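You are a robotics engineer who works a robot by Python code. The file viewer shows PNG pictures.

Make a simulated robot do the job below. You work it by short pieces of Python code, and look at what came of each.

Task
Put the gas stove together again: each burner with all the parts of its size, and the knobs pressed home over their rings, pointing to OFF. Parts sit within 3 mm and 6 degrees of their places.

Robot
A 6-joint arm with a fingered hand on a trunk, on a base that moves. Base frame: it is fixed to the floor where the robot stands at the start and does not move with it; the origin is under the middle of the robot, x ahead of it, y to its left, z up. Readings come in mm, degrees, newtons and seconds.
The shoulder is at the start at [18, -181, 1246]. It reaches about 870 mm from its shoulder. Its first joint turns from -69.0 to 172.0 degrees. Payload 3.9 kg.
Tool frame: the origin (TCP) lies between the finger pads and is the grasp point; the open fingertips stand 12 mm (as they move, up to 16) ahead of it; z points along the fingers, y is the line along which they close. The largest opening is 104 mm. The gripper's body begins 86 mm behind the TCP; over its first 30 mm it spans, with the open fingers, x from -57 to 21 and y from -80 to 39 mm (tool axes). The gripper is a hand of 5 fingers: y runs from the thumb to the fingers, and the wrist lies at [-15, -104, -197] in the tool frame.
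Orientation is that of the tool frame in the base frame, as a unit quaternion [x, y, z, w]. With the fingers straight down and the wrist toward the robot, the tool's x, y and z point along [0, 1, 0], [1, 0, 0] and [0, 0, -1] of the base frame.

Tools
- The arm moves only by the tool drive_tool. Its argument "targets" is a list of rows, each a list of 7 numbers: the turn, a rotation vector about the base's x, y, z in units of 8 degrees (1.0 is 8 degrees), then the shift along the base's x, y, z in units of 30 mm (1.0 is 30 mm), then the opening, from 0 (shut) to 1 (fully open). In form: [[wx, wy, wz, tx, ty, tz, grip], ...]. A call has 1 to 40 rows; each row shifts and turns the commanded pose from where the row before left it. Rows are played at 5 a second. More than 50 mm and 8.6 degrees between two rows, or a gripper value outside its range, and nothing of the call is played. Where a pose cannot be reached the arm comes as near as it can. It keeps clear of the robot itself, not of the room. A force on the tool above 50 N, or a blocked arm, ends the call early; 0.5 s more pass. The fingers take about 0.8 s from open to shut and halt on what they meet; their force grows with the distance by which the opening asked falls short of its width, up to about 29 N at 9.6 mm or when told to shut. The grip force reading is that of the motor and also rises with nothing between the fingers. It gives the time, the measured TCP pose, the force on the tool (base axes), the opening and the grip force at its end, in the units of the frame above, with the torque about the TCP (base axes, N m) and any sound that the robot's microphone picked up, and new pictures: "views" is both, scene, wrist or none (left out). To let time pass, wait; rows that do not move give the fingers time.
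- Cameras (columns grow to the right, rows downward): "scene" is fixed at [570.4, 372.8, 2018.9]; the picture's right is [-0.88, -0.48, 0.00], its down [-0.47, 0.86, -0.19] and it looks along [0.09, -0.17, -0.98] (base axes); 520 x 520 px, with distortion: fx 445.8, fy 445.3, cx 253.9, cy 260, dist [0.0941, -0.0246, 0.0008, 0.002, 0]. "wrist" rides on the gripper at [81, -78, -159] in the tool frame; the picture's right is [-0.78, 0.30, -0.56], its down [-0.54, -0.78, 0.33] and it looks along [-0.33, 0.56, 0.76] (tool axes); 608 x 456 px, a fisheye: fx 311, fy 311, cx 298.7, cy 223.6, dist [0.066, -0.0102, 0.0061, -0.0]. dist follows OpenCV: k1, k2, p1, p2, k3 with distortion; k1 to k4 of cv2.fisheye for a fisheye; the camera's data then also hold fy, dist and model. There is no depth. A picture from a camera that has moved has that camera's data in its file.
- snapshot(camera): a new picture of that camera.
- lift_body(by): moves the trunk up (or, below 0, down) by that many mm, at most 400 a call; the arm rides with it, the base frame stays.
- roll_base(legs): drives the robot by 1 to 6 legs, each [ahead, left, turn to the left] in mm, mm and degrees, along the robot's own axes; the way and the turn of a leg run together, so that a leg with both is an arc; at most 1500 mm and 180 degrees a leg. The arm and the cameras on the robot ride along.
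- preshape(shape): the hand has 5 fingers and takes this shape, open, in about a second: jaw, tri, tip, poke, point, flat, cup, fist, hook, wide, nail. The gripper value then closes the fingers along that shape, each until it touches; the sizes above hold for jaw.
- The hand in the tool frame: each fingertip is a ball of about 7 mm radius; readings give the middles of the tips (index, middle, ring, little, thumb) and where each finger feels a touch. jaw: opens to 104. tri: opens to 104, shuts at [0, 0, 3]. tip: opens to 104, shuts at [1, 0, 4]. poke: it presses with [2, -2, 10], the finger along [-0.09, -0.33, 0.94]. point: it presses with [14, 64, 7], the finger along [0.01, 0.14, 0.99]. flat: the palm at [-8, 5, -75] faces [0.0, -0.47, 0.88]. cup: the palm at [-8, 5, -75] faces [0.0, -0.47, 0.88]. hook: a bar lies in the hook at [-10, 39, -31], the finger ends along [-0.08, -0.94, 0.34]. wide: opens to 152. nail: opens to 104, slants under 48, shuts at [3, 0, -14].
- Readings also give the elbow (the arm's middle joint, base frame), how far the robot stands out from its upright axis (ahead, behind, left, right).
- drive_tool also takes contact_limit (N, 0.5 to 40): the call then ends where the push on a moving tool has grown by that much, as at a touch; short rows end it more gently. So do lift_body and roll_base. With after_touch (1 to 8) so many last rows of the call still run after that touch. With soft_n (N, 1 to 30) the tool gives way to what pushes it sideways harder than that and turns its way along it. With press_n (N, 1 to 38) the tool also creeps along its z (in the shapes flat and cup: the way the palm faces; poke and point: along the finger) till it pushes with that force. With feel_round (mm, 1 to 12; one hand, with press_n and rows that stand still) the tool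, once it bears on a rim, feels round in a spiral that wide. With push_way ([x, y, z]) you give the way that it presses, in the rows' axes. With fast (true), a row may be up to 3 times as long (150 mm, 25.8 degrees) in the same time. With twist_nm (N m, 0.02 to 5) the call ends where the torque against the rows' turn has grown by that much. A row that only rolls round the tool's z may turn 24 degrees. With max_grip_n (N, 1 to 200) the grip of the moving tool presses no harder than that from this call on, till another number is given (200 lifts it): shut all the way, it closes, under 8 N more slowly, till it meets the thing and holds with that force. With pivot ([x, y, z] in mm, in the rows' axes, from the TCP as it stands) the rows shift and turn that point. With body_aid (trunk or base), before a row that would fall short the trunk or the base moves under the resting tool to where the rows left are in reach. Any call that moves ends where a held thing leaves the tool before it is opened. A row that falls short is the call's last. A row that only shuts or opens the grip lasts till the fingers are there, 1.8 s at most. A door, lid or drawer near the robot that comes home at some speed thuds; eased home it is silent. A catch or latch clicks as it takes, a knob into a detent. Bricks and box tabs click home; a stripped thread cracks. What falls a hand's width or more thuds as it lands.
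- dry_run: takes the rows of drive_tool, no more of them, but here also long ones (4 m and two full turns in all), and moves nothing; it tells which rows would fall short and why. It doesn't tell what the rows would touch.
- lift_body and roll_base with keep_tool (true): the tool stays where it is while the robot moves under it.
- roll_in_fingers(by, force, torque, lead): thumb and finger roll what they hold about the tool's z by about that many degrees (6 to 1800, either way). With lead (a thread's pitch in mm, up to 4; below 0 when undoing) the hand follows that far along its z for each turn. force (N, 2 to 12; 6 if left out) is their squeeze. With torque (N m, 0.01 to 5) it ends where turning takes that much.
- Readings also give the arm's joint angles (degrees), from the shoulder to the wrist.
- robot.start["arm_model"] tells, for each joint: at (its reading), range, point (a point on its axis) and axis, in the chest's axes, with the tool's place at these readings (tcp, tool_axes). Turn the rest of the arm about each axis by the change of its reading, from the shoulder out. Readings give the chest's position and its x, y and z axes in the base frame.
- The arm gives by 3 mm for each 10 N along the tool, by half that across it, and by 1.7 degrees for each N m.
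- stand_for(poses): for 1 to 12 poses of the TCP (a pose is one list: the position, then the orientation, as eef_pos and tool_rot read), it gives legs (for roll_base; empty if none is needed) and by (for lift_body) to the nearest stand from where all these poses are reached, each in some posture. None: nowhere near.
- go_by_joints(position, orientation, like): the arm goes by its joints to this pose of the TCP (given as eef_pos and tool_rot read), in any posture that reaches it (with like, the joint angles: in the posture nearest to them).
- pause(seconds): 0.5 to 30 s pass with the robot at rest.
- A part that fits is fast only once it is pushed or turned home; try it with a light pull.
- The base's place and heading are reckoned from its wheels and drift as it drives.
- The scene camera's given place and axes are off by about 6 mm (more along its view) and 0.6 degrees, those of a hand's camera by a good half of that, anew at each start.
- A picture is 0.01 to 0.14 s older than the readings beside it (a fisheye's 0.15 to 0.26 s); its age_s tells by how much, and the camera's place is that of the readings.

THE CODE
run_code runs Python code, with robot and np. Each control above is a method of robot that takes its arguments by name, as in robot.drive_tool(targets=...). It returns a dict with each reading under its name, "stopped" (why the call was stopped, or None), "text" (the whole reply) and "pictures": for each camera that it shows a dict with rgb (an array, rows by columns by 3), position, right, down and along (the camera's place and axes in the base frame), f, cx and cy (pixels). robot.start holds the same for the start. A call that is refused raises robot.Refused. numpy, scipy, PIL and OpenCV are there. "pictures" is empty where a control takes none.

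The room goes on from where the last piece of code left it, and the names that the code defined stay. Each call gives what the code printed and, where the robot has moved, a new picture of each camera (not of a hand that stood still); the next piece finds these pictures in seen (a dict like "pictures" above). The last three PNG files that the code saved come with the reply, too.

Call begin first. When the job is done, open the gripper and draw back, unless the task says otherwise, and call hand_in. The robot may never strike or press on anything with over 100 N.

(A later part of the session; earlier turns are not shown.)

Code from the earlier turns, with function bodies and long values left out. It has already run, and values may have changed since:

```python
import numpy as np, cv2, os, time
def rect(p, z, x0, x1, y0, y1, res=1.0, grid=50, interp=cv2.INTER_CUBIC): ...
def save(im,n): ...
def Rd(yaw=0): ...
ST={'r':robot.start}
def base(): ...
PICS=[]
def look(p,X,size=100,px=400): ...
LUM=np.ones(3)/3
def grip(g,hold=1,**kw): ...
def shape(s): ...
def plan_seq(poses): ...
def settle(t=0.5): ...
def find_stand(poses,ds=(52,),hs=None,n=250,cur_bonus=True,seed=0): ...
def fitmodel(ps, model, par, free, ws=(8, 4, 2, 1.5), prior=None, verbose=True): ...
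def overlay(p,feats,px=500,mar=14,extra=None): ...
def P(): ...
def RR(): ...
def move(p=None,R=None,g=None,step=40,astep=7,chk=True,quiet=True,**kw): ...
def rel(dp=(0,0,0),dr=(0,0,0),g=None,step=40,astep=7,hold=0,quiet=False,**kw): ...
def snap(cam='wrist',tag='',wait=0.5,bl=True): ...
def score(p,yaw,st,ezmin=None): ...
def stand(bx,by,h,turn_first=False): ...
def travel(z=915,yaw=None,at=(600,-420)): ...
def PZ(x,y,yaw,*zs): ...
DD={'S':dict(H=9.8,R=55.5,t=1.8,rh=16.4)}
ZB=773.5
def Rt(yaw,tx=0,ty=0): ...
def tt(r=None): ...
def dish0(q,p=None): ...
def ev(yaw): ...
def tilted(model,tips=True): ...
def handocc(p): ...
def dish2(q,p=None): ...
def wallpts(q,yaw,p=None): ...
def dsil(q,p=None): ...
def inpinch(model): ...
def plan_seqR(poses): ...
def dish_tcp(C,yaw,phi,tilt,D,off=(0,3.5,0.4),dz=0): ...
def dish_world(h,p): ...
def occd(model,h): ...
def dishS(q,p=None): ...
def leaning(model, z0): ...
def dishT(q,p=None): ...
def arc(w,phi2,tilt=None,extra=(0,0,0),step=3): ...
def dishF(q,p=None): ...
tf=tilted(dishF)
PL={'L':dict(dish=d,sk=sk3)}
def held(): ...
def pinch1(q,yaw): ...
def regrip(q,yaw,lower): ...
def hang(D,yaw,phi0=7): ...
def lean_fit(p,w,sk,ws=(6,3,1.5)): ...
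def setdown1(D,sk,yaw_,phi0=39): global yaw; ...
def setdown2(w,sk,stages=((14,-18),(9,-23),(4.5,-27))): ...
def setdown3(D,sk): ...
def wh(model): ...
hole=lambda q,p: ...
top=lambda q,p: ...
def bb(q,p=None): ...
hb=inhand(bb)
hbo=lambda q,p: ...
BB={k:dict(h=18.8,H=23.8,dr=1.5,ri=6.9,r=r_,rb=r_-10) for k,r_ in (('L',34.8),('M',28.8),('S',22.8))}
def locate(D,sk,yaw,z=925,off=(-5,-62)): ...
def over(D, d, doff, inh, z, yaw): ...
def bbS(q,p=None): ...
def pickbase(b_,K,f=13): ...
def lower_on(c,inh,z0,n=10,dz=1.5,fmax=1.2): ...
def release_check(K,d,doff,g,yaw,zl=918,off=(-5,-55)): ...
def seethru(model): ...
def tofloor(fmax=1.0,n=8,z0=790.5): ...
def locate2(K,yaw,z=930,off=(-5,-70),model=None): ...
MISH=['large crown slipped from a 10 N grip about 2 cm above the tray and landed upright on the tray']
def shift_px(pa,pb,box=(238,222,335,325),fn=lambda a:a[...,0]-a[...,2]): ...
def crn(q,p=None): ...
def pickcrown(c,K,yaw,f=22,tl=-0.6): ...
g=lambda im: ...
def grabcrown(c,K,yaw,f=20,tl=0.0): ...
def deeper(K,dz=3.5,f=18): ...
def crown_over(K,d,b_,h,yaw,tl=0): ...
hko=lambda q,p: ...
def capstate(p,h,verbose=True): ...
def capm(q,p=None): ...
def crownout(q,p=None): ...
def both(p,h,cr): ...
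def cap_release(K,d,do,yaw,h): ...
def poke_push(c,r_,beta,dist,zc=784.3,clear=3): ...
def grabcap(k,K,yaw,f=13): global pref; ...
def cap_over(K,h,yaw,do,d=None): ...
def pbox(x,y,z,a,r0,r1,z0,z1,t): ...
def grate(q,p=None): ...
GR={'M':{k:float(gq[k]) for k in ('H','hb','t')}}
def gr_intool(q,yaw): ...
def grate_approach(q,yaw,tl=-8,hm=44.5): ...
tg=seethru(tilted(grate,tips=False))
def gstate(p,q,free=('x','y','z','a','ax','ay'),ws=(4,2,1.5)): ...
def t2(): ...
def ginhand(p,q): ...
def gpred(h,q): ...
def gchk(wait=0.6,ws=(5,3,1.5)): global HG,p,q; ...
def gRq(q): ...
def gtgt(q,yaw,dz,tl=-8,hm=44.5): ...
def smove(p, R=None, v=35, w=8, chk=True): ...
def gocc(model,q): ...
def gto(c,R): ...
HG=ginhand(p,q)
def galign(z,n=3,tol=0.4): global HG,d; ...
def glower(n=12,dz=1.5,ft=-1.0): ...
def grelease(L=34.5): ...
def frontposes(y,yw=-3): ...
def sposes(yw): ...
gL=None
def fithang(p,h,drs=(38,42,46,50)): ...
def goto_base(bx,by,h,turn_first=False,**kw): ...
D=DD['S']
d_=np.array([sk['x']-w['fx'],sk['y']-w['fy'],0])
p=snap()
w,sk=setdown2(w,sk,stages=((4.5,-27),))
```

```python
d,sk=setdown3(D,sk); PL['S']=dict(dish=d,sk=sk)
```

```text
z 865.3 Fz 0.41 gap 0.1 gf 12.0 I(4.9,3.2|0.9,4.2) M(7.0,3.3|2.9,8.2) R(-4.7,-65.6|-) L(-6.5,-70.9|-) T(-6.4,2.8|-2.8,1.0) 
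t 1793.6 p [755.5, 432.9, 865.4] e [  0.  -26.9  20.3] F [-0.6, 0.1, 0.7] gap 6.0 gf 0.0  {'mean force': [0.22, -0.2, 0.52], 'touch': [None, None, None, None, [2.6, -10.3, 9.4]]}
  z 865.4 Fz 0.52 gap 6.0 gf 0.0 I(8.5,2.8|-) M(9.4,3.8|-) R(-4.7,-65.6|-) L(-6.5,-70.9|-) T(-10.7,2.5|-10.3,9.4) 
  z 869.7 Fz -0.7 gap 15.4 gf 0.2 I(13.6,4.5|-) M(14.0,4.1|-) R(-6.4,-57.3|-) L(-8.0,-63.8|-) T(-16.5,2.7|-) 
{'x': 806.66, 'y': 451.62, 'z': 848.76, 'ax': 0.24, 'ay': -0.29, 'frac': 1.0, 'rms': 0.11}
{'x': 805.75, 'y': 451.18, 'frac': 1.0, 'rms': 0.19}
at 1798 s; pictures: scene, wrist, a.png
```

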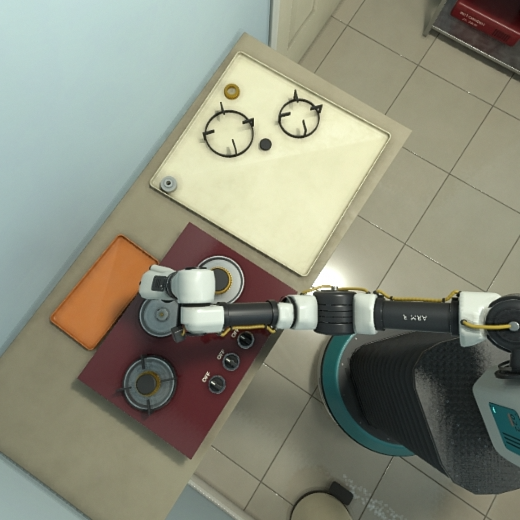

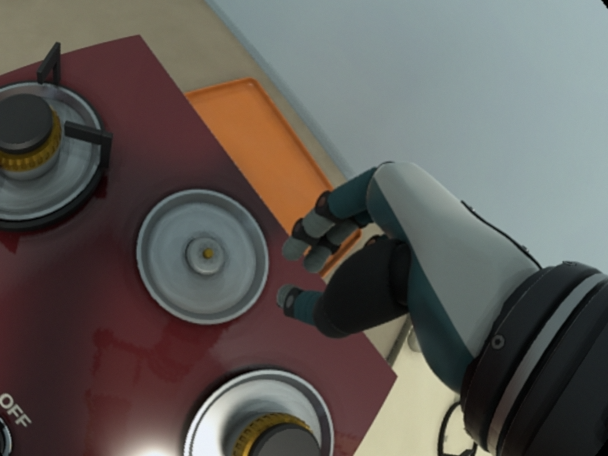

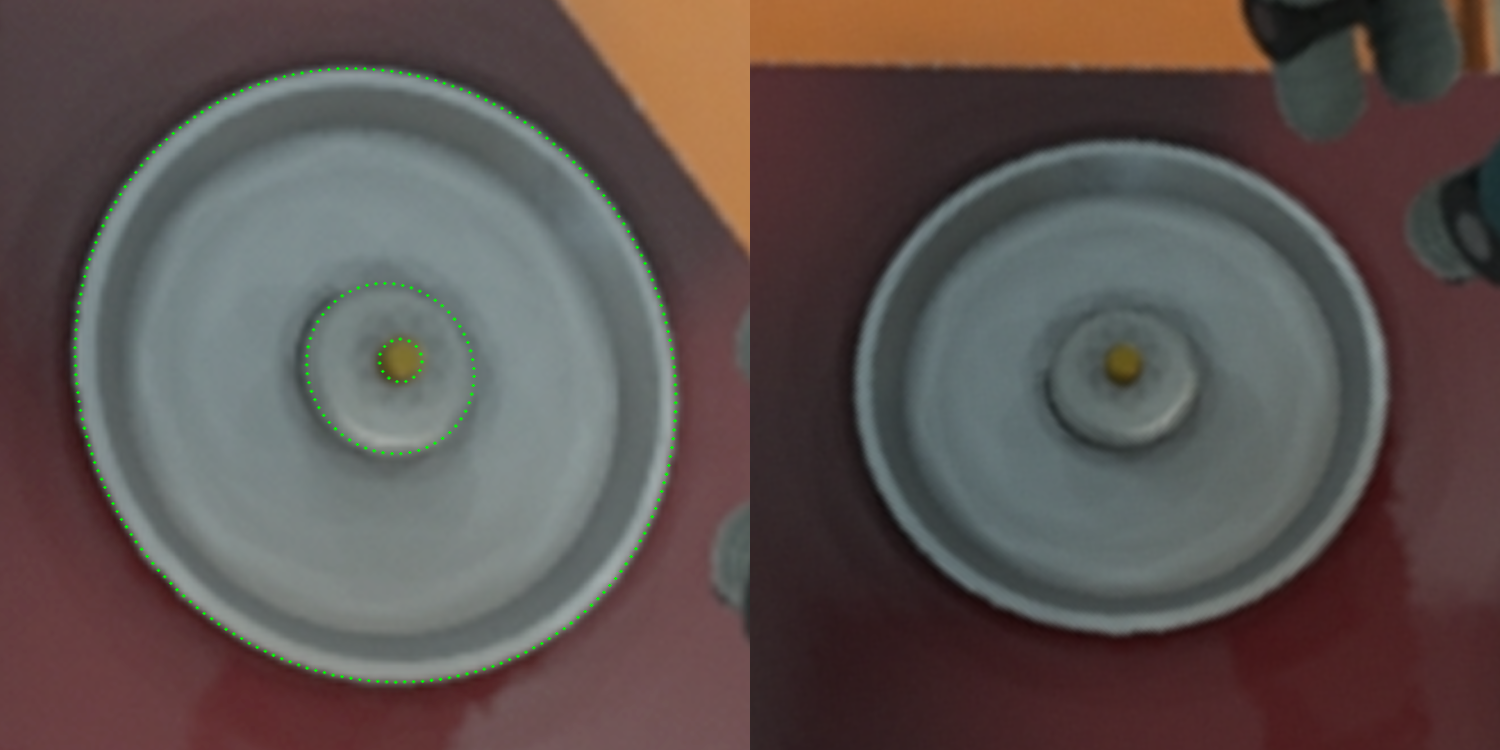

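```python
PL['S']['doff']=(0.9,0.45)
for yw in (0,8,20):
    print(yw,find_stand(PZ(1005,124,yw,789,850),ds=(52,100,138),n=150), find_stand(PZ(1005,124,yw,789,850)+PZ(805,451,30,864,930),ds=(52,100,138),n=200))
print([round(score(np.array([1005,124,z]),8,(190,60,41,138))) for z in (789,850,930)])
```

```text
0 (array([200., 176.,  39., 100.]), 90) (array([193.,  85.,  54.,  52.]), 77)
8 (array([194.,  95.,  37., 138.]), 91) (array([194.,  90.,  52.,  52.]), 77)
20 (array([198., 147.,  36., 138.]), 90) (array([195., 110.,  49.,  52.]), 72)
[89, 92, 90]
at 1798 s; pictures: none, as the robot has not moved
```

```python
travel(950,at=(620,-390)); stand(190,90,52); print(P(),base())
print(plan_seq([([960,200,930],15),([990,85,880],8),([1005,124,810],8),([1005,124,789],8)]))
```

```text
base [193.3  85.5  52. ] dt 2.7 t 1802.7 p [883.1, 335.4, 950.3] e [-0.1 -0.1 46.7] F [-0.3, 0.3, 0.3] gap 15.1 gf 0.0  
[883.2 335.7 950.4] [193.2  85.6  52. ]
[960, 200, 930] 15 True (26, 94, 111) [ 39.  37.   0.  81.  16. -85.  27.]
[990, 85, 880] 8 True (33, 70, 119) [ 22.  53.   0.  79.  29. -72.  37.]
[1005, 124, 810] 8 True (45, 78, 108) [ 32.  40.   0.  62.  17. -63.  30.]
[1005, 124, 789] 8 True (55, 77, 104) [ 32.  38.   0.  58.  16. -60.  30.]
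True
at 1803 s; pictures: scene, wrist
```

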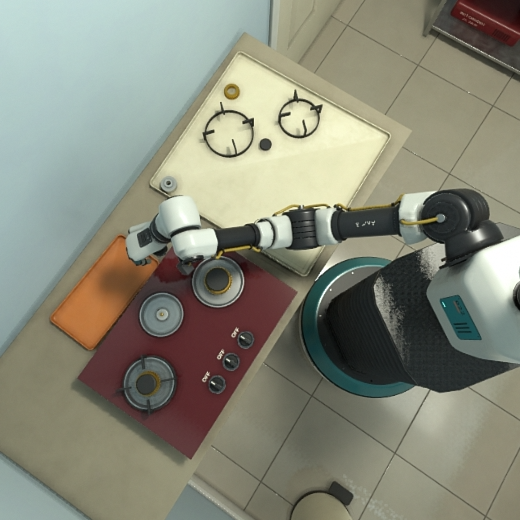

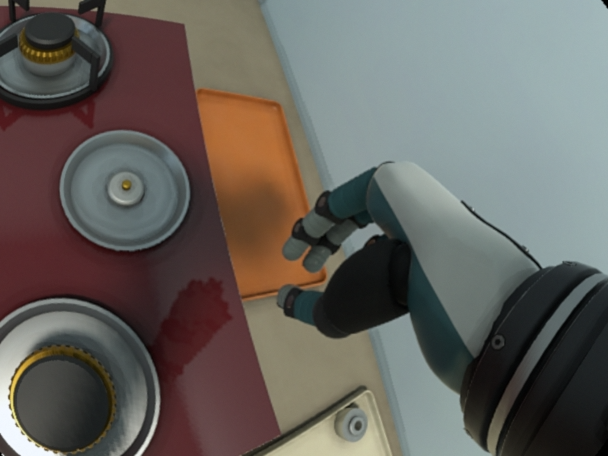

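```python
p=snap(); dS=fitmodel([p],tf,PL['S']['dish'],['x','y'],ws=(14,8,4,1.5))
move([960,200,935],15,step=25,astep=6); move([992,88,865],8,g=(2*22.8+10)/104,step=20,astep=6); p=snap()
b=fitmodel([p],wh(bb),dict(BB['S'],x=1005,y=124,z=ZB),['x','y'],ws=(14,8,4,2,1.5))
save(np.hstack([overlay(p,bb(b),px=700,mar=40),cv2.resize(rect(p,785,950,1090,50,190,res=0.2,grid=10),(700,700))]),'a.png')
```

```text
{'x': 808.6, 'y': 449.5, 'frac': 1.0, 'rms': 0.16}
{'x': 1007.65, 'y': 125.02, 'frac': 0.46, 'rms': 0.49}
at 1808 s; pictures: scene, wrist, a.png
```

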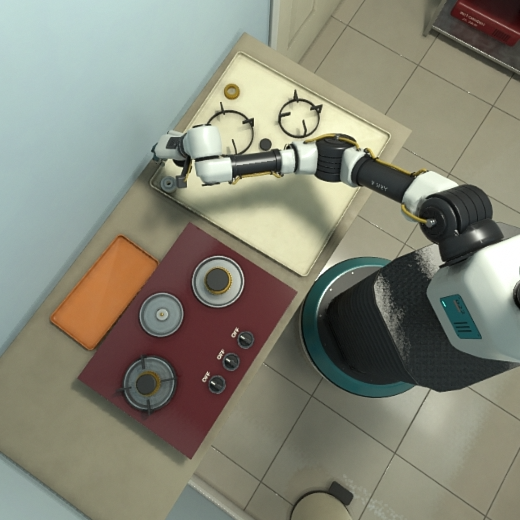

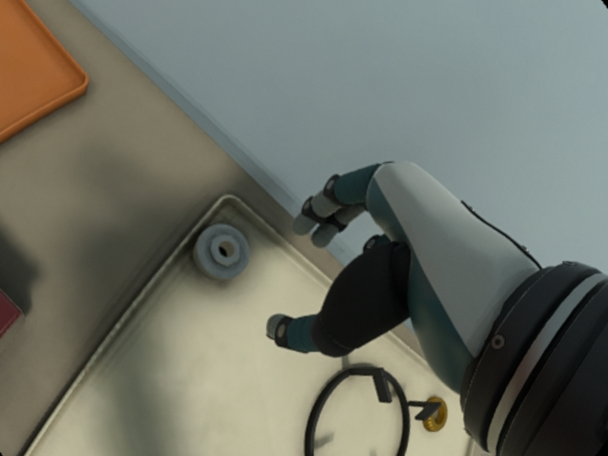

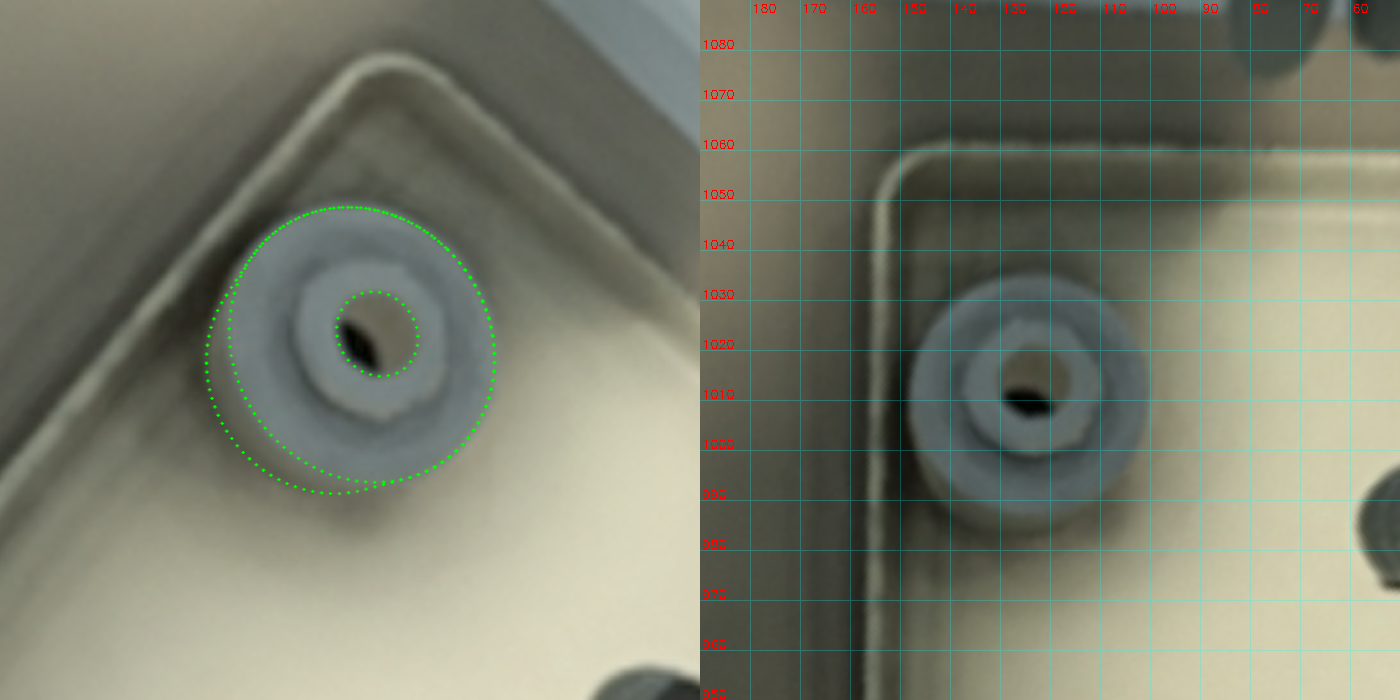

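```python
yaw=3
move([b['x'],b['y'],835],yaw,step=15); move([b['x'],b['y'],812],step=10); p=snap()
b=fitmodel([p],wh(bb),b,['x','y'],ws=(5,3,1.5)); a=overlay(p,bb(b),px=600,mar=30)
hB=pickbase(b,'S'); save(a,'b.png')
```

```text
{'x': 1007.83, 'y': 123.65, 'frac': 0.4, 'rms': 0.37}
  z 787.8 Fz 0.21 gap 54.0 gf 0.0 I(35.2,4.7|-) M(33.9,3.7|47.2,2.3) R(-7.4,-56.1|-) L(-7.6,-61.5|-) T(-36.0,3.6|-) 
Traceback (most recent call last):
  File "code249", line 5, in <module>
    hB=pickbase(b,'S'); save(a,'b.png')
  File "code154", line 4, in pickbase
    assert not ST['r'].get('touch') and not r['stopped']
           ^^^^^^^^^^^^^^^^^^^^^^^^^^^^^^^^^^^^^^^^^^^^^
AssertionError
at 1813 s; pictures: scene, wrist
```

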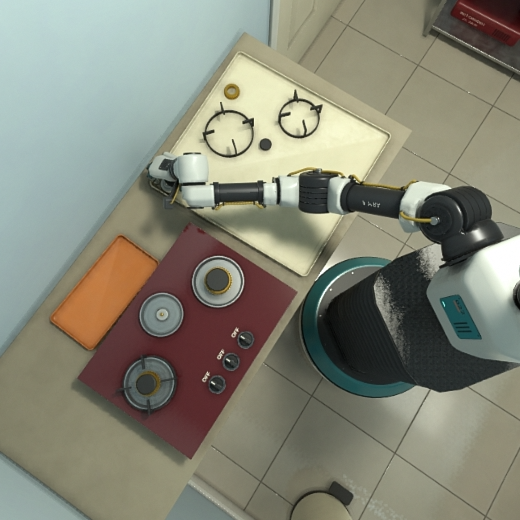

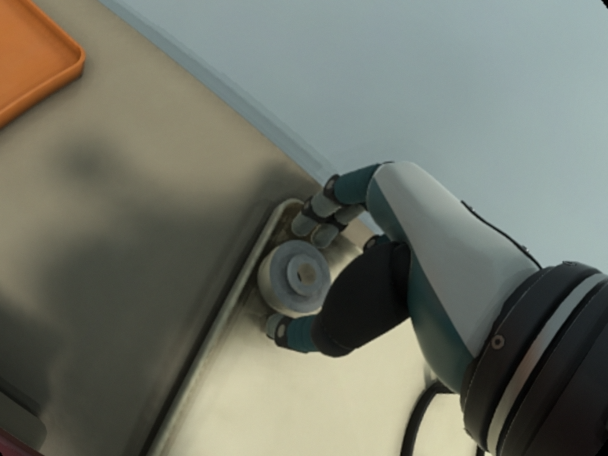

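```python
MISH.append('middle finger back touched tray back rim lightly again at base S')
K='S'
grip(max(0,(2*b['r']-25)/104),hold=3,max_grip_n=13); settle(); tt(); print(ST['r']['touch']); assert held()
p=snap()
h=fitmodel([p],hbo,dict(BB[K],x=0,y=0,z=13.5,tx=0,ty=0,pol=-np.array(LUM)),['x','y'],ws=(4,3,2,1.5))
rel([0,0,10],step=4,quiet=True); rel([-5,0,30],step=10,quiet=True); p2=snap(); tt(); assert held()
h2=fitmodel([p2],hbo,dict(h,pol=None),['x','y'],ws=(3,2,1.5)); print(shift_px(p,p2,box=(270,245,325,305),fn=lambda a:a.mean(2)))
save(np.hstack([overlay(p,hb(h,p),px=600,mar=10),overlay(p2,hb(h2,p2),px=600,mar=10)]),'a.png'); hB=h2
```

```text
t 1814.3 p [1007.7, 122.9, 787.0] e [-0.1  0.2  2.9] F [1.1, 0.3, 0.1] gap 36.9 gf 13.0  {'mean force': [-0.45, -0.01, 0.19], 'touch': [[7.5, 21.9, 4.3], [-6.4, 21.6, 2.4], None, None, [-0.2, -22.2, 2.6]]}
  z 787.1 Fz 0.5 gap 36.8 gf 12.6 I(25.9,3.9|21.3,3.5) M(25.7,4.5|21.5,3.9) R(-4.7,-65.3|-) L(-5.9,-70.5|-) T(-26.8,2.7|-22.1,2.2) 
[[8.0, 21.3, 3.5], [-5.7, 21.5, 3.9], None, None, [-0.8, -22.1, 2.2]]
{'x': 0.08, 'y': 2.11, 'frac': 0.29, 'rms': 0.38}
  z 827.7 Fz -0.71 gap 36.8 gf 12.7 I(25.9,3.9|21.1,4.0) M(25.7,4.5|22.8,2.3) R(-4.7,-65.3|-) L(-5.4,-70.8|-) T(-26.8,3.3|-22.1,2.4) 
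{'x': 0.61, 'y': 1.97, 'frac': 0.28, 'rms': 0.41}
(array([ 0.66, -0.27], dtype=float32), 0.424)
at 1818 s; pictures: scene, wrist, a.png
```

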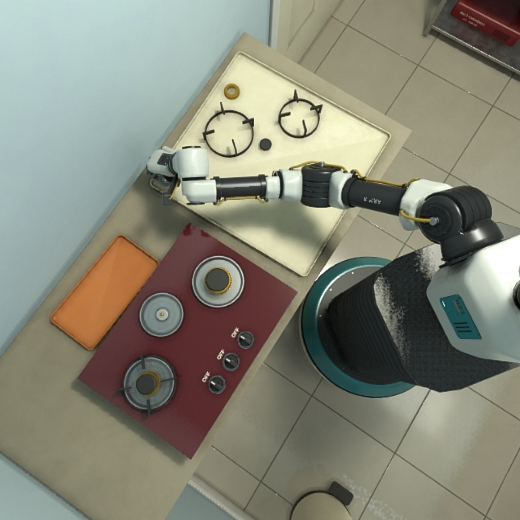

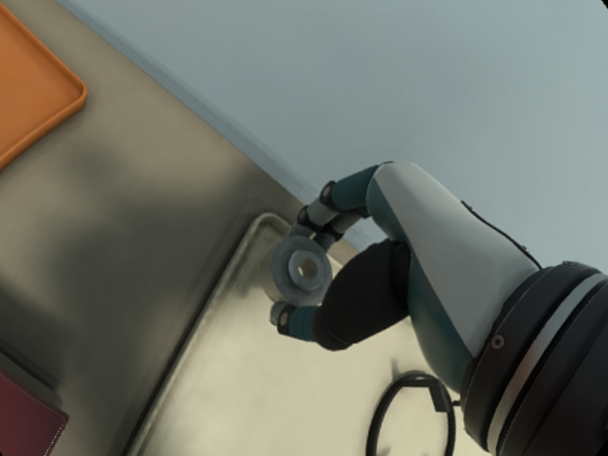

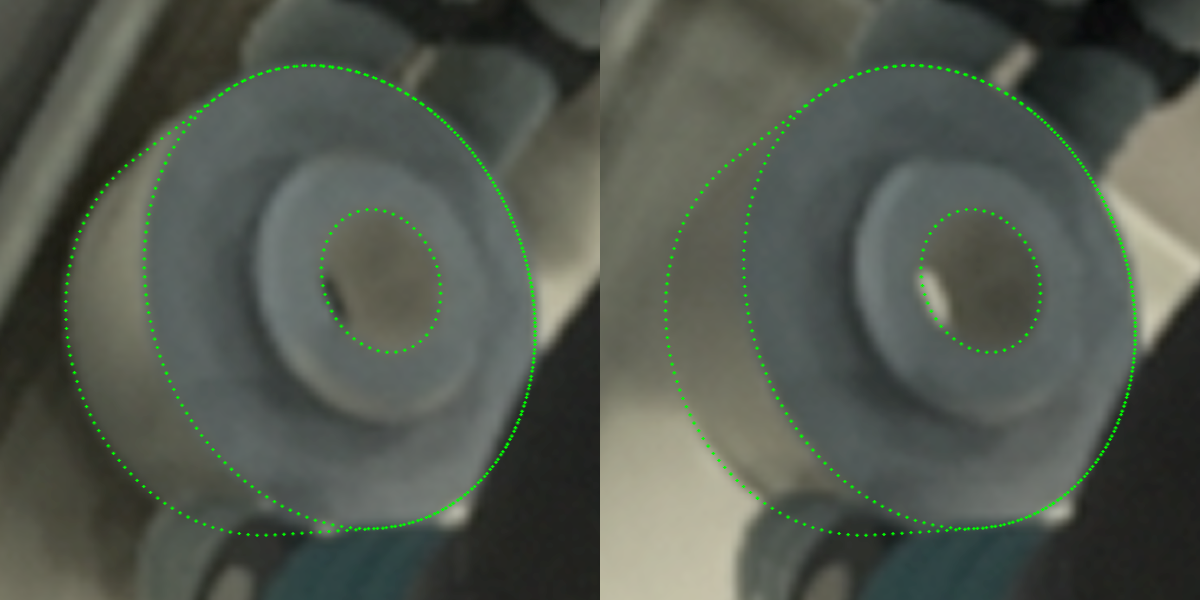

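```python
for z in (11.5,12.5,13.5): fitmodel([p2],hbo,dict(hB,z=z),['x','y'],ws=(3,2,1.5))
fitmodel([p],hbo,h,['x','y','z'],ws=(3,2,1.5)); fitmodel([p2],hbo,hB,['x','y','z'],ws=(3,2,1.5))
print(ST['r']['fingertips'])
smove([985,135,900],Rd(8),v=60,w=15); smove([900,330,925],Rd(25),v=70,w=15); tt(); assert held()
yaw=28
sk=dict(PL['S']['sk'],x=dS['x']-0.9,y=dS['y']-0.45)
sk,d=locate(DD['S'],sk,yaw); tt()
p=PICS[-1]; fitmodel([p],hbo,hB,['x','y'],ws=(3,2,1.5)); fitmodel([p],hbo,hB,['x','y','z'],ws=(3,2,1.5))
```

```text
{'x': 1.49, 'y': 1.1, 'frac': 0.27, 'rms': 0.38}
{'x': 1.0, 'y': 1.53, 'frac': 0.28, 'rms': 0.37}
{'x': 0.61, 'y': 1.97, 'frac': 0.28, 'rms': 0.41}
{'x': 0.63, 'y': 1.59, 'z': 12.22, 'frac': 0.3, 'rms': 0.37}
{'x': 1.32, 'y': 1.25, 'z': 11.83, 'frac': 0.27, 'rms': 0.38}
[[9.4, 25.9, 3.9], [-9.0, 25.7, 4.5], [-24.5, -4.7, -65.3], [-36.7, -5.4, -70.8], [1.4, -26.8, 3.3]]
  z 925.4 Fz -1.2 gap 36.2 gf 13.5 I(25.1,3.6|21.7,4.0) M(25.7,4.5|21.8,2.9) R(-4.7,-65.3|-) L(-5.4,-70.8|-) T(-27.7,2.5|-22.3,1.8) 
{'x': 806.88, 'y': 448.98, 'frac': 1.0, 'rms': 0.26}
{'x': 807.68, 'y': 449.45, 'z': 848.74, 'frac': 1.0, 'rms': 0.12}
  z 924.8 Fz -0.26 gap 36.2 gf 13.3 I(25.1,3.6|21.8,3.9) M(25.7,4.5|22.1,2.9) R(-4.7,-65.3|-) L(-5.4,-70.8|-) T(-26.3,2.9|-21.2,2.1) 
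{'x': -0.13, 'y': 1.96, 'frac': 0.25, 'rms': 0.39}
{'x': 0.62, 'y': 1.29, 'z': 11.89, 'frac': 0.25, 'rms': 0.33}
at 1825 s; pictures: scene, wrist, a.png
```

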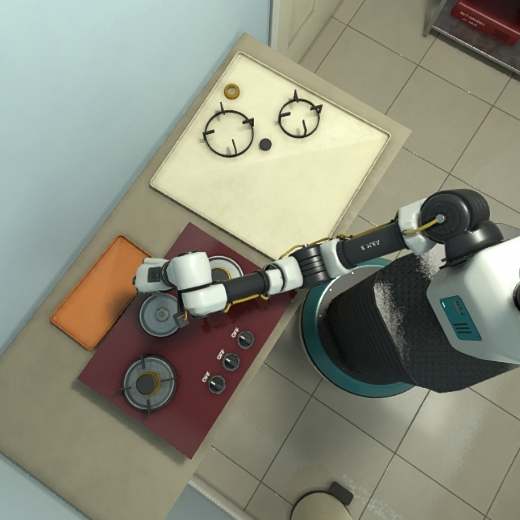

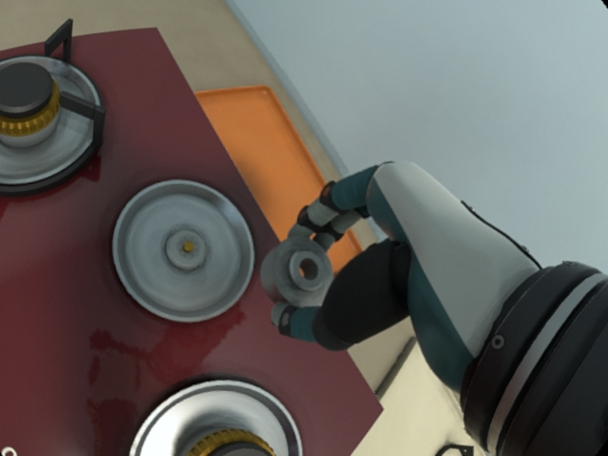

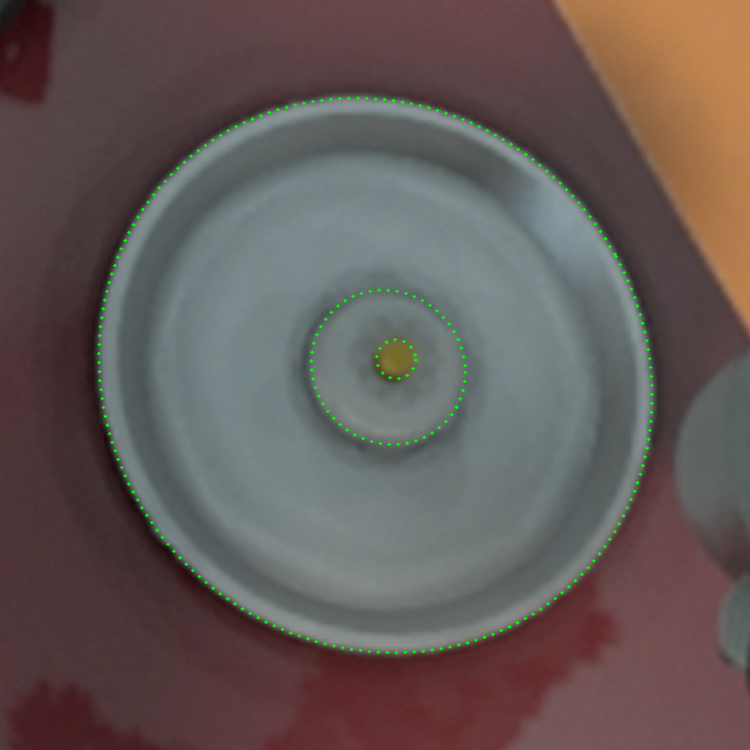

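```python
doff=(0.85,0.45); inh=(0.6,1.1)
move([sk['x'],sk['y'],905],step=15)
d,p=over(DD['S'],d,doff,inh,881,yaw)
lower_on((d['x']-doff[0],d['y']-doff[1]),inh,874)
p=snap(); save(g(look(p,[sk['x'],sk['y'],860],120,800)),'a.png')
```

```text
{'x': 808.48, 'y': 449.59, 'z': 848.82, 'frac': 0.66, 'rms': 0.14}
   off [0.57 0.08] reading-est [0.3 0.1 0.2]
{'x': 808.67, 'y': 449.69, 'z': 848.93, 'frac': 0.66, 'rms': 0.14}
   off [0.13 0.18] reading-est [ 0.1 -0.1  0.1]
[807.1 448.2 872.5] [807.  447.8 872.1] [-0.2, 0.51, -0.38]
[807.1 448.2 871. ] [808.6 447.6 872.4] [-0.31, 0.34, -0.12]
[807.1 448.2 869.5] [806.5 447.8 869.8] [-0.32, -0.02, -0.38]
[807.1 448.2 868. ] [808.2 449.3 868.9] [-0.42, -0.72, -0.54]
[807.1 448.2 866.5] [806.9 449.2 867.4] [0.15, -0.04, -0.6]
[807.1 448.2 865. ] [807.2 447.6 866.3] [-0.35, 0.18, -0.8]
[807.1 448.2 863.5] [807.6 447.4 864.9] [-0.04, -0.24, -0.21]
[807.1 448.2 862. ] [807.1 447.9 863.9] [0.47, -0.08, 1.38]
  z 863.9 Fz 1.38 gap 37.3 gf 12.9 I(26.3,4.4|20.9,2.9) M(25.8,2.7|22.0,3.0) R(-4.7,-65.3|-) L(-5.4,-70.8|-) T(-27.0,2.5|-22.2,1.7)
at 1839 s; pictures: scene, wrist, a.png
```

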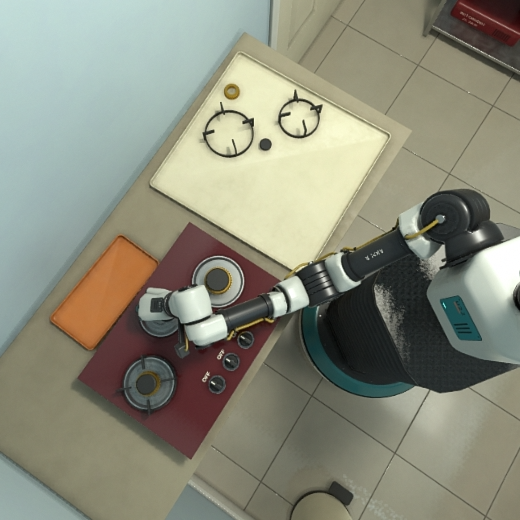

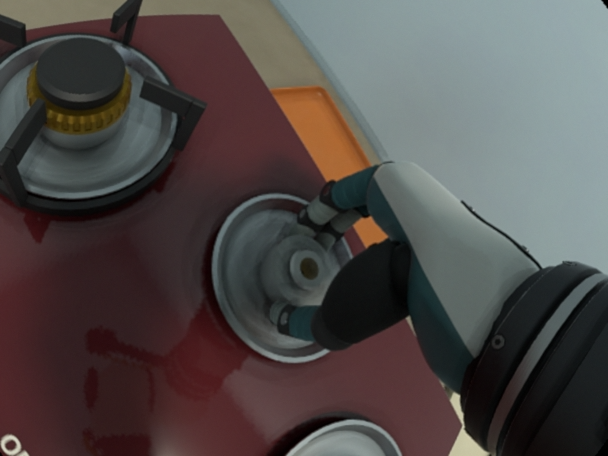

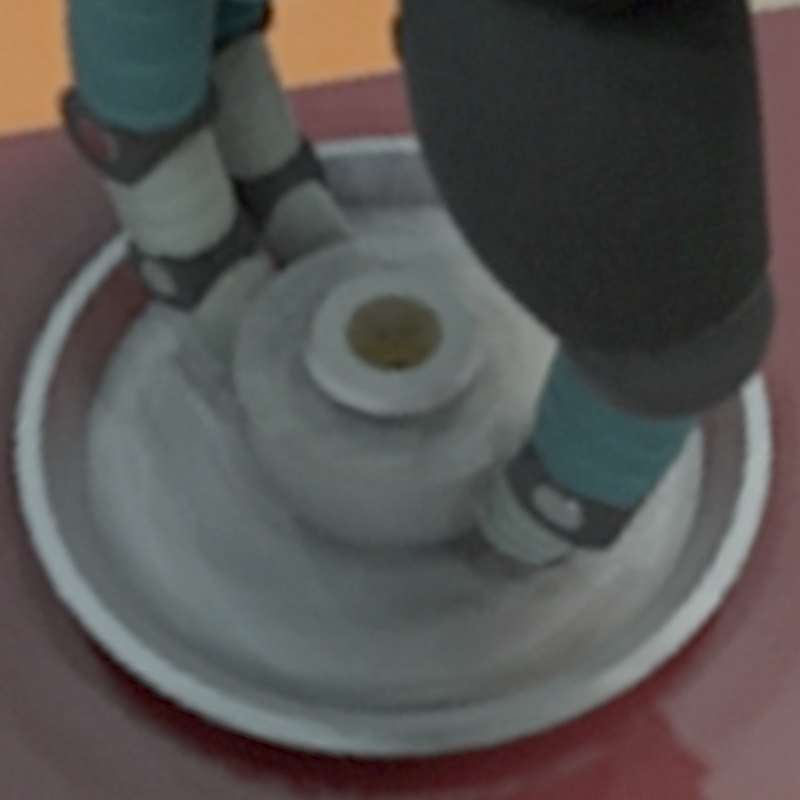

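```python
d,p=release_check('S',d,doff,51/104,yaw,zl=925)
b=fitmodel([p],wh(bbS),dict(BB['S'],x=d['x']-doff[0],y=d['y']-doff[1],z=d['z']+2.1),['x','y'],ws=(4,2,1.5))
b2=fitmodel([p],wh(bbS),b,['x','y','z'],ws=(2,1.5))
PL['S'].update(dish=d,base=b)
save(np.hstack([overlay(p,tf(d,p)+bbS(b),px=750,mar=15),g(look(p,[b['x'],b['y'],865],130,750))]),'a.png')
```

```text
z 862.8 Fz 0.59 gap 37.3 gf 13.1 I(26.3,4.4|21.5,2.0) M(25.8,2.7|21.8,3.6) R(-4.7,-65.3|-) L(-5.4,-70.8|-) T(-27.0,2.5|-21.8,2.0) 
t 1841.2 p [806.2, 448.3, 862.9] e [-0.1 -0.2 28. ] F [-0.1, 0.1, 0.3] gap 51.6 gf 0.1  {'mean force': [-0.14, 0.21, 0.37]}
  z 862.9 Fz 0.37 gap 51.6 gf 0.1 I(32.8,4.2|-) M(32.6,3.8|-) R(-7.4,-55.9|-) L(-8.5,-63.2|-) T(-34.3,3.4|-) 
{'x': 808.51, 'y': 449.22, 'z': 849.58, 'frac': 1.0, 'rms': 0.12}
{'x': 807.23, 'y': 448.49, 'frac': 0.84, 'rms': 0.46}
{'x': 806.28, 'y': 448.36, 'z': 854.23, 'frac': 0.93, 'rms': 0.36}
at 1845 s; pictures: scene, wrist, a.png
```

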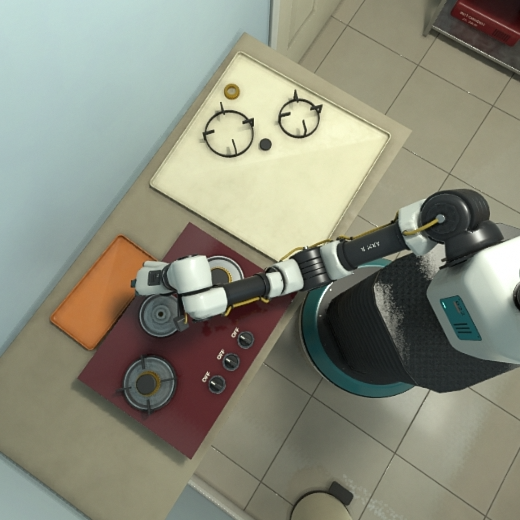

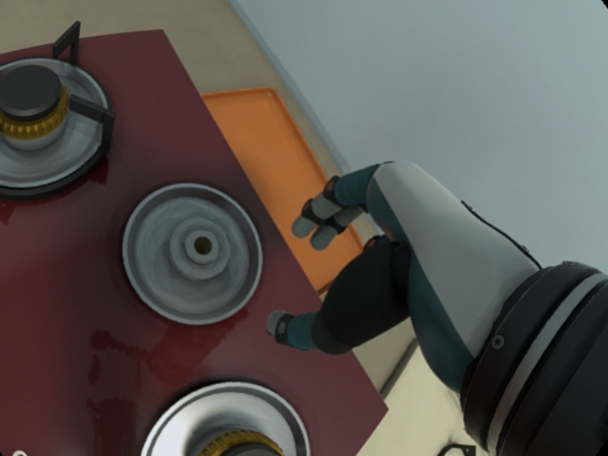

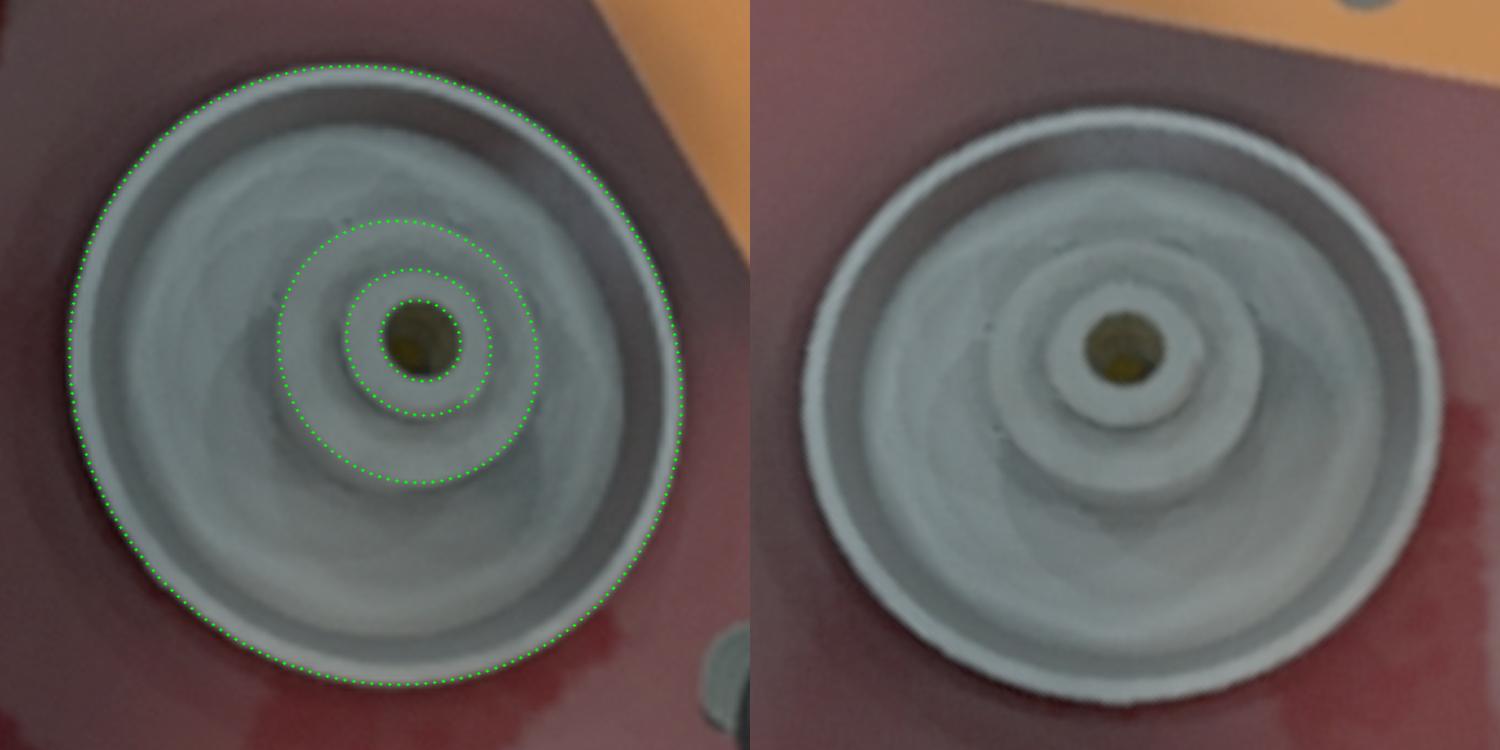

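```python
def gposes(x,y,a,K,z0,zs=(0,60)):
    qq=dict(GR[K],x=x,y=y,z=z0,a=a,ax=0,ay=0); return [gtgt(qq,a,dz) for dz in zs]
def fs(poses,**k):
    try: return find_stand(poses,**k)
    except Exception as e: return e
print('grate L',fs(gposes(937,-105,47.5,'L',ZB,(0,130))+gposes(726,303,41,'L',849),ds=(52,100),n=300))
print('grate L alt',fs(gposes(937,-105,-42.5,'L',ZB,(0,130))+gposes(726,303,41,'L',849),ds=(52,100),n=300))
for yw in (-30,-10,10): print('crown',yw,fs(PZ(988,-240,yw,786,860)+PZ(807,449,20,880,925),ds=(52,100),n=300))
print('cap',fs(PZ(824,-131,0,786,860)+PZ(807,449,20,880,925),ds=(52,100),n=300))
```

```text
grate L (array([  62., -238.,   54.,  100.]), 58)
grate L alt (array([90., 26., 43., 52.]), 78)
crown -30 (array([174.,  41.,  41.,  52.]), 31)
crown -10 (array([173.,  58.,  39.,  52.]), 24)
crown 10 (array([190.,  55.,  35.,  52.]), 8)
cap (array([ 56., 234.,  28., 100.]), 52)
at 1845 s; pictures: none, as the robot has not moved
```

```python
travel(950,at=(620,-390)); shape('tip'); grip(0.42,hold=1,max_grip_n=12); stand(90,26,43); print(P(),base())
p=snap(); dL=fitmodel([p],tf,dict(PL['L']['dish'],x=727,y=302,z=849),['x','y'],ws=(14,8,4,1.5))
gl=dict(gL,ax=0,ay=0)
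ql=dict(GR['L'],x=726,y=303,z=849,a=41,ax=0,ay=0)
print(plan_seqR([(np.array([860,60,940.]),Rt(0,-8)),gtgt(gl,-42,70),gtgt(gl,-42,0),gtgt(gl,-42,70),(np.array([820,30,900.]),Rt(-10,-8)),(np.array([740,100,950.]),Rt(20,-8)),gtgt(ql,41,55),gtgt(ql,41,0)]))
```

```text
t 1847.7 p [882.3, 334.8, 950.2] e [ 0.3  0.1 46.9] F [-0.1, 0.2, 1.2] gap 97.2 gf 0.1  
t 1849.6 p [882.3, 334.9, 950.2] e [ 0.4  0.3 46.9] F [-0.2, 0.0, -0.7] gap 40.8 gf 0.0  {'mean force': [0.05, 0.07, -0.16]}
base [89.8 21.8 43.4] dt 2.3 t 1851.9 p [808.9, 164.2, 950.6] e [ 0.5  0.1 38. ] F [-0.9, -0.5, -0.6] gap 42.0 gf 0.1  
[806.5 163.1 949.6] [89.8 21.8 43.4]
{'x': 723.66, 'y': 302.04, 'frac': 1.0, 'rms': 0.16}
[860.  60. 940.] True (27, 112, 97) [ 39.  28.   0.  83.  -1. -82.  34.]
[893. -65. 891.] True (30, 86, 97) [ 44.  31.   0.  59. -18. -85.  67.]
[893. -65. 821.] True (34, 76, 105) [ 41.  29.   0.  51. -20. -76.  73.]
[893. -65. 891.] True (30, 82, 110) [ 44.  31.   0.  59. -18. -85.  67.]
[820.  30. 900.] True (28, 94, 65) [ 28.  29.   0.  92.  -6. -86.  47.]
[740. 100. 950.] True (23, 85, 56) [ 25.  29.   0. 113.  10. -92.  28.]
[681. 263. 952.] True (22, 92, 45) [ 37.  -0.   0. 104.  -2. -92.   1.]
[681. 263. 897.] True (23, 127, 93) [ 31.  -0.   0. 101.  -2. -83.   2.]
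True
at 1853 s; pictures: scene, wrist
```

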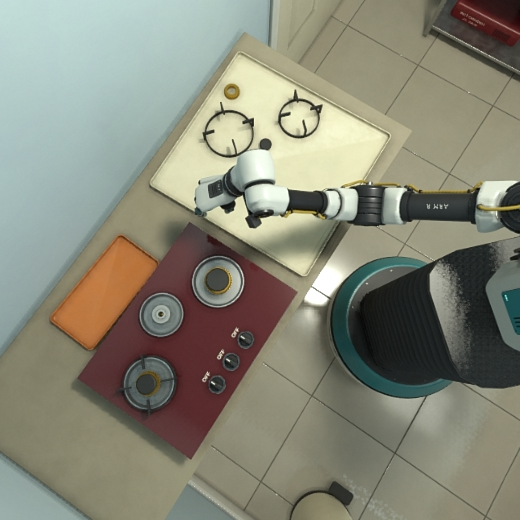

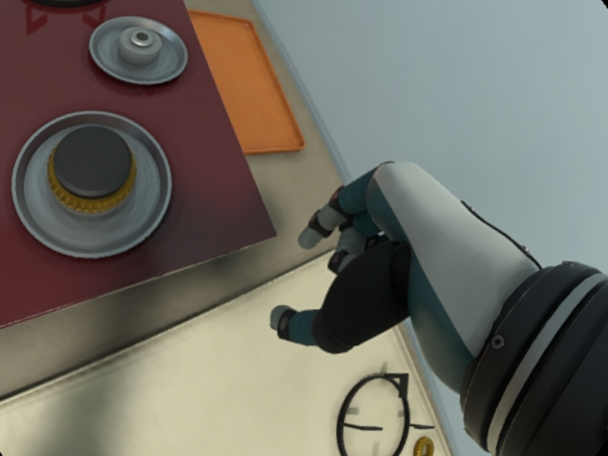

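```python
yaw=-42
move([860,60,940],Rt(0,-8),step=25,astep=6); move(*gtgt(gl,yaw,70),step=20,astep=6); p=snap()
q=gstate(p,gl,free=('x','y','a'),ws=(10,6,4,2,1.5))
move(*gtgt(q,yaw,22),step=10,astep=4); p=snap(); q=gstate(p,q,free=('x','y','a','z'),ws=(4,2,1.5))
q_=fitmodel([p],tg,q,['x','y','a','z','b0','p1','H'],ws=(2,1.5))
save(overlay(p,tg(q,p),px=900,mar=25),'a.png')
```

```text
{'x': 938.55, 'y': -102.84, 'z': 773.5, 'a': 47.91, 'ax': 0.0, 'ay': 0.0, 'frac': 0.49} inner [ 2.   7.3 66.2] outer [  1.8 -26.8  61.4] ctr [  2.4  42.  124.9]
   {'x': 937.84, 'y': -102.74, 'z': 774.35, 'a': 47.93, 'ax': 0.0, 'ay': 0.0, 'frac': 0.4} inner [-0.2 14.6 18.2] outer [ -0.1 -19.6  13.4] ctr [-0.2 49.3 76.9]
{'x': 937.77, 'y': -102.71, 'a': 47.91, 'z': 774.65, 'b0': 42.61, 'p1': 76.98, 'H': 52.85, 'frac': 0.42, 'rms': 0.33}
at 1859 s; pictures: scene, wrist, a.png
```

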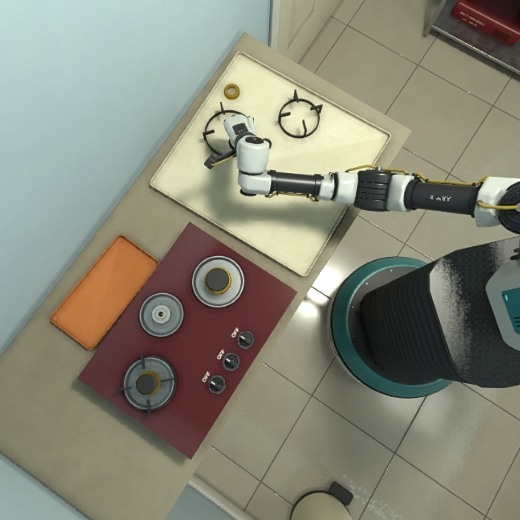

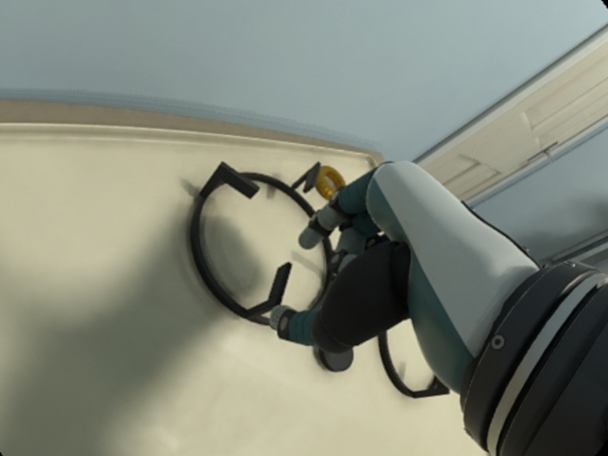

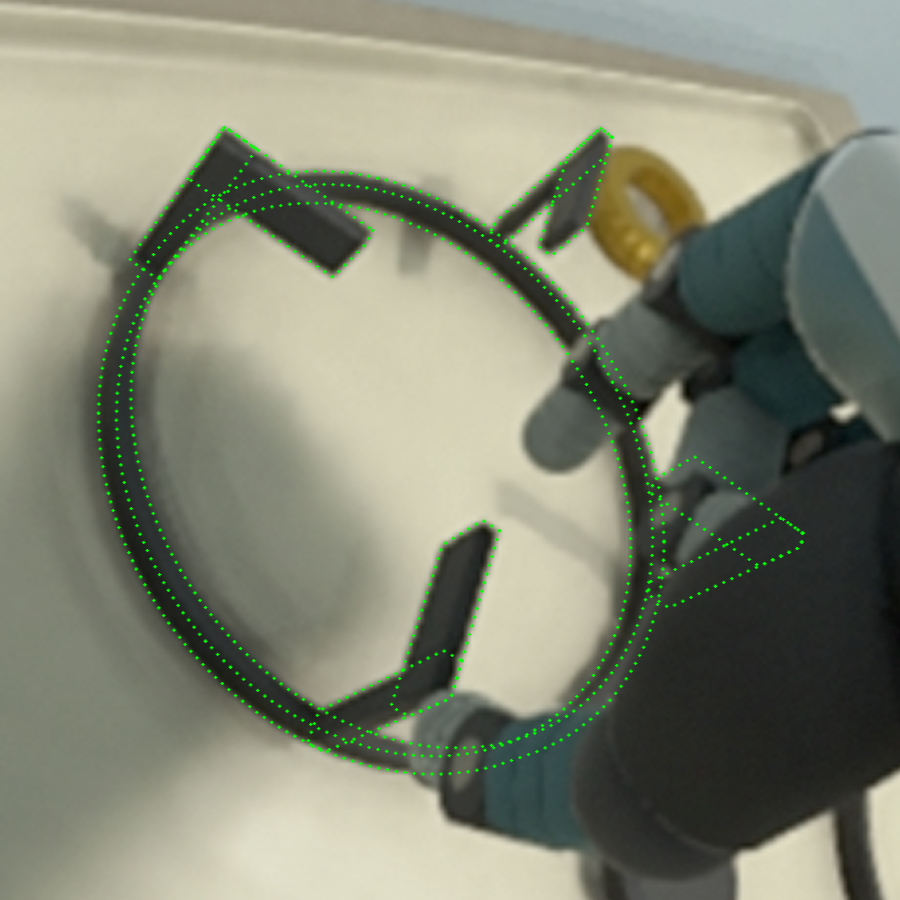

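```python
def gpick():
    global q,p,HG
    r=move(*gtgt(q,yaw,0),step=4,contact_limit=3); assert not r['stopped']
    for k in range(2):
        p=snap(); t2(); q=gstate(p,q,free=('x','y','a','z'),ws=(3,2,1.5)); w=gr_intool(q,yaw)
        dx=(w['inner'][0]+w['outer'][0])/2-0.1; dy=(w['inner'][1]+w['outer'][1])/2-1.5; dz=w['inner'][2]+3.5
        if abs(dx)<0.35 and abs(dz)<0.8: break
        rel(RR()@[dx,dy*0.7,dz],step=2,quiet=True)
    grip(0.2,hold=3,max_grip_n=6); settle(); t2(); assert held()
    grip(0.2,hold=3,max_grip_n=12); p=snap(); t2(); q=gstate(p,q,ws=(3,2,1.5)); assert held()
    HG=ginhand(p,q)
    rel([0,0,9],step=1.5,quiet=True); gchk(1.0); HG=ginhand(p,q)
    for k in range(2):
        rel([0,0,10],step=8,quiet=True); rel([0,0,-10],step=8,quiet=True); gchk(1.5)
    HG=ginhand(p,q)
    save(overlay(p,tg(q,p),px=900,mar=25),'a.png')
gpick()
```

```text
gap 42.0 gf 0.1 [[0.2, 28.2, 3.9], [-0.2, -30.4, 2.6]] None [0.08, -0.07, 0.36] [0.01, 0.03, 0.02]
   {'x': 938.22, 'y': -102.43, 'z': 775.27, 'a': 47.92, 'ax': 0.0, 'ay': 0.0, 'frac': 0.32} inner [ 0.6 17.9 -4.1] outer [  0.6 -16.2  -8.8] ctr [ 0.5 52.7 54.6]
   gap 42.0 gf 0.0 [[0.2, 28.2, 3.9], [-0.2, -30.4, 2.6]] None [-0.12, -0.31, -0.05] [-0.01, 0.04, 0.03]
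   {'x': 938.07, 'y': -102.52, 'z': 774.6, 'a': 47.95, 'ax': 0.0, 'ay': 0.0, 'frac': 0.33} inner [-0.1 18.8 -3.1] outer [ -0.1 -15.4  -7.9] ctr [-0.2 53.6 55.5]
t 1863.9 p [892.4, -61.4, 821.6] e [  0.1  -7.9 -42. ] F [-0.6, 0.3, 0.1] gap 33.7 gf 6.1  {'mean force': [0.0, -0.02, -0.01], 'touch': [[1.4, 18.5, 2.2], None, None, None, [0.4, -18.0, 2.9]]}
   gap 33.7 gf 6.1 [[1.6, 22.5, 4.1], [-0.1, -23.5, 2.0]] [[1.5, 17.1, 2.5], [0.3, -18.2, 3.1]] [-0.19, -0.5, 0.0] [-0.02, -0.03, -0.05]
t 1865.6 p [893.6, -62.0, 821.5] e [  0.   -8.2 -42. ] F [-0.1, 0.4, -0.7] gap 31.8 gf 12.4  {'mean force': [-0.25, 0.11, 0.08], 'touch': [[-0.2, 18.8, 2.6], None, None, None, [0.6, -16.5, 3.1]]}
   gap 31.4 gf 12.4 [[0.4, 21.7, 4.5], [-0.6, -22.9, 2.8]] [[0.6, 18.3, 3.2], [0.6, -17.5, 3.5]] [0.07, -0.67, 0.13] [0.05, 0.02, 0.02]
   {'x': 939.22, 'y': -103.04, 'z': 774.2, 'a': 48.34, 'ax': 0.26, 'ay': -0.27, 'frac': 0.33} inner [-0.5 19.8 -2.7] outer [ -0.7 -14.4  -7.5] ctr [-0.  54.4 56. ]
   gap 31.3 gf 12.0 [[0.2, 22.4, 3.6], [-0.1, -22.3, 3.1]] [[-0.3, 17.9, 2.9], [0.1, -17.1, 4.3]] [0.19, 0.02, -2.12] [0.09, 0.09, 0.01]
   {'x': 938.19, 'y': -101.71, 'z': 780.4, 'a': 48.42, 'ax': 1.6, 'ay': 1.4, 'frac': 0.32} inner [-0.5 20.1 -1.8] outer [ -0.7 -13.8  -7.8] ctr [ 0.  52.6 58.2]
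   gap 31.3 gf 11.6 [[0.2, 22.4, 3.6], [-0.1, -22.3, 3.1]] [[-0.1, 17.5, 3.6], [-0.1, -17.0, 4.2]] [0.03, 0.08, -2.16] [0.07, 0.09, 0.0]
   {'x': 938.31, 'y': -101.48, 'z': 780.9, 'a': 48.46, 'ax': 1.76, 'ay': 1.38, 'frac': 0.33} inner [-0.5 20.1 -1.8] outer [ -0.7 -13.8  -7.9] ctr [ 0.2 52.5 58.3]
   gap 31.5 gf 11.9 [[0.3, 21.8, 4.4], [0.7, -22.9, 2.8]] [[-0.4, 18.1, 3.7], [-0.7, -18.0, 4.0]] [0.05, 0.01, -2.11] [0.09, 0.07, 0.0]
   {'x': 937.61, 'y': -102.71, 'z': 781.44, 'a': 47.1, 'ax': 1.59, 'ay': 1.28, 'frac': 0.33} inner [-0.9 19.9 -1.9] outer [ -0.3 -14.1  -7.9] ctr [-1.3 52.4 58. ]
at 1875 s; pictures: scene, wrist, a.png
```

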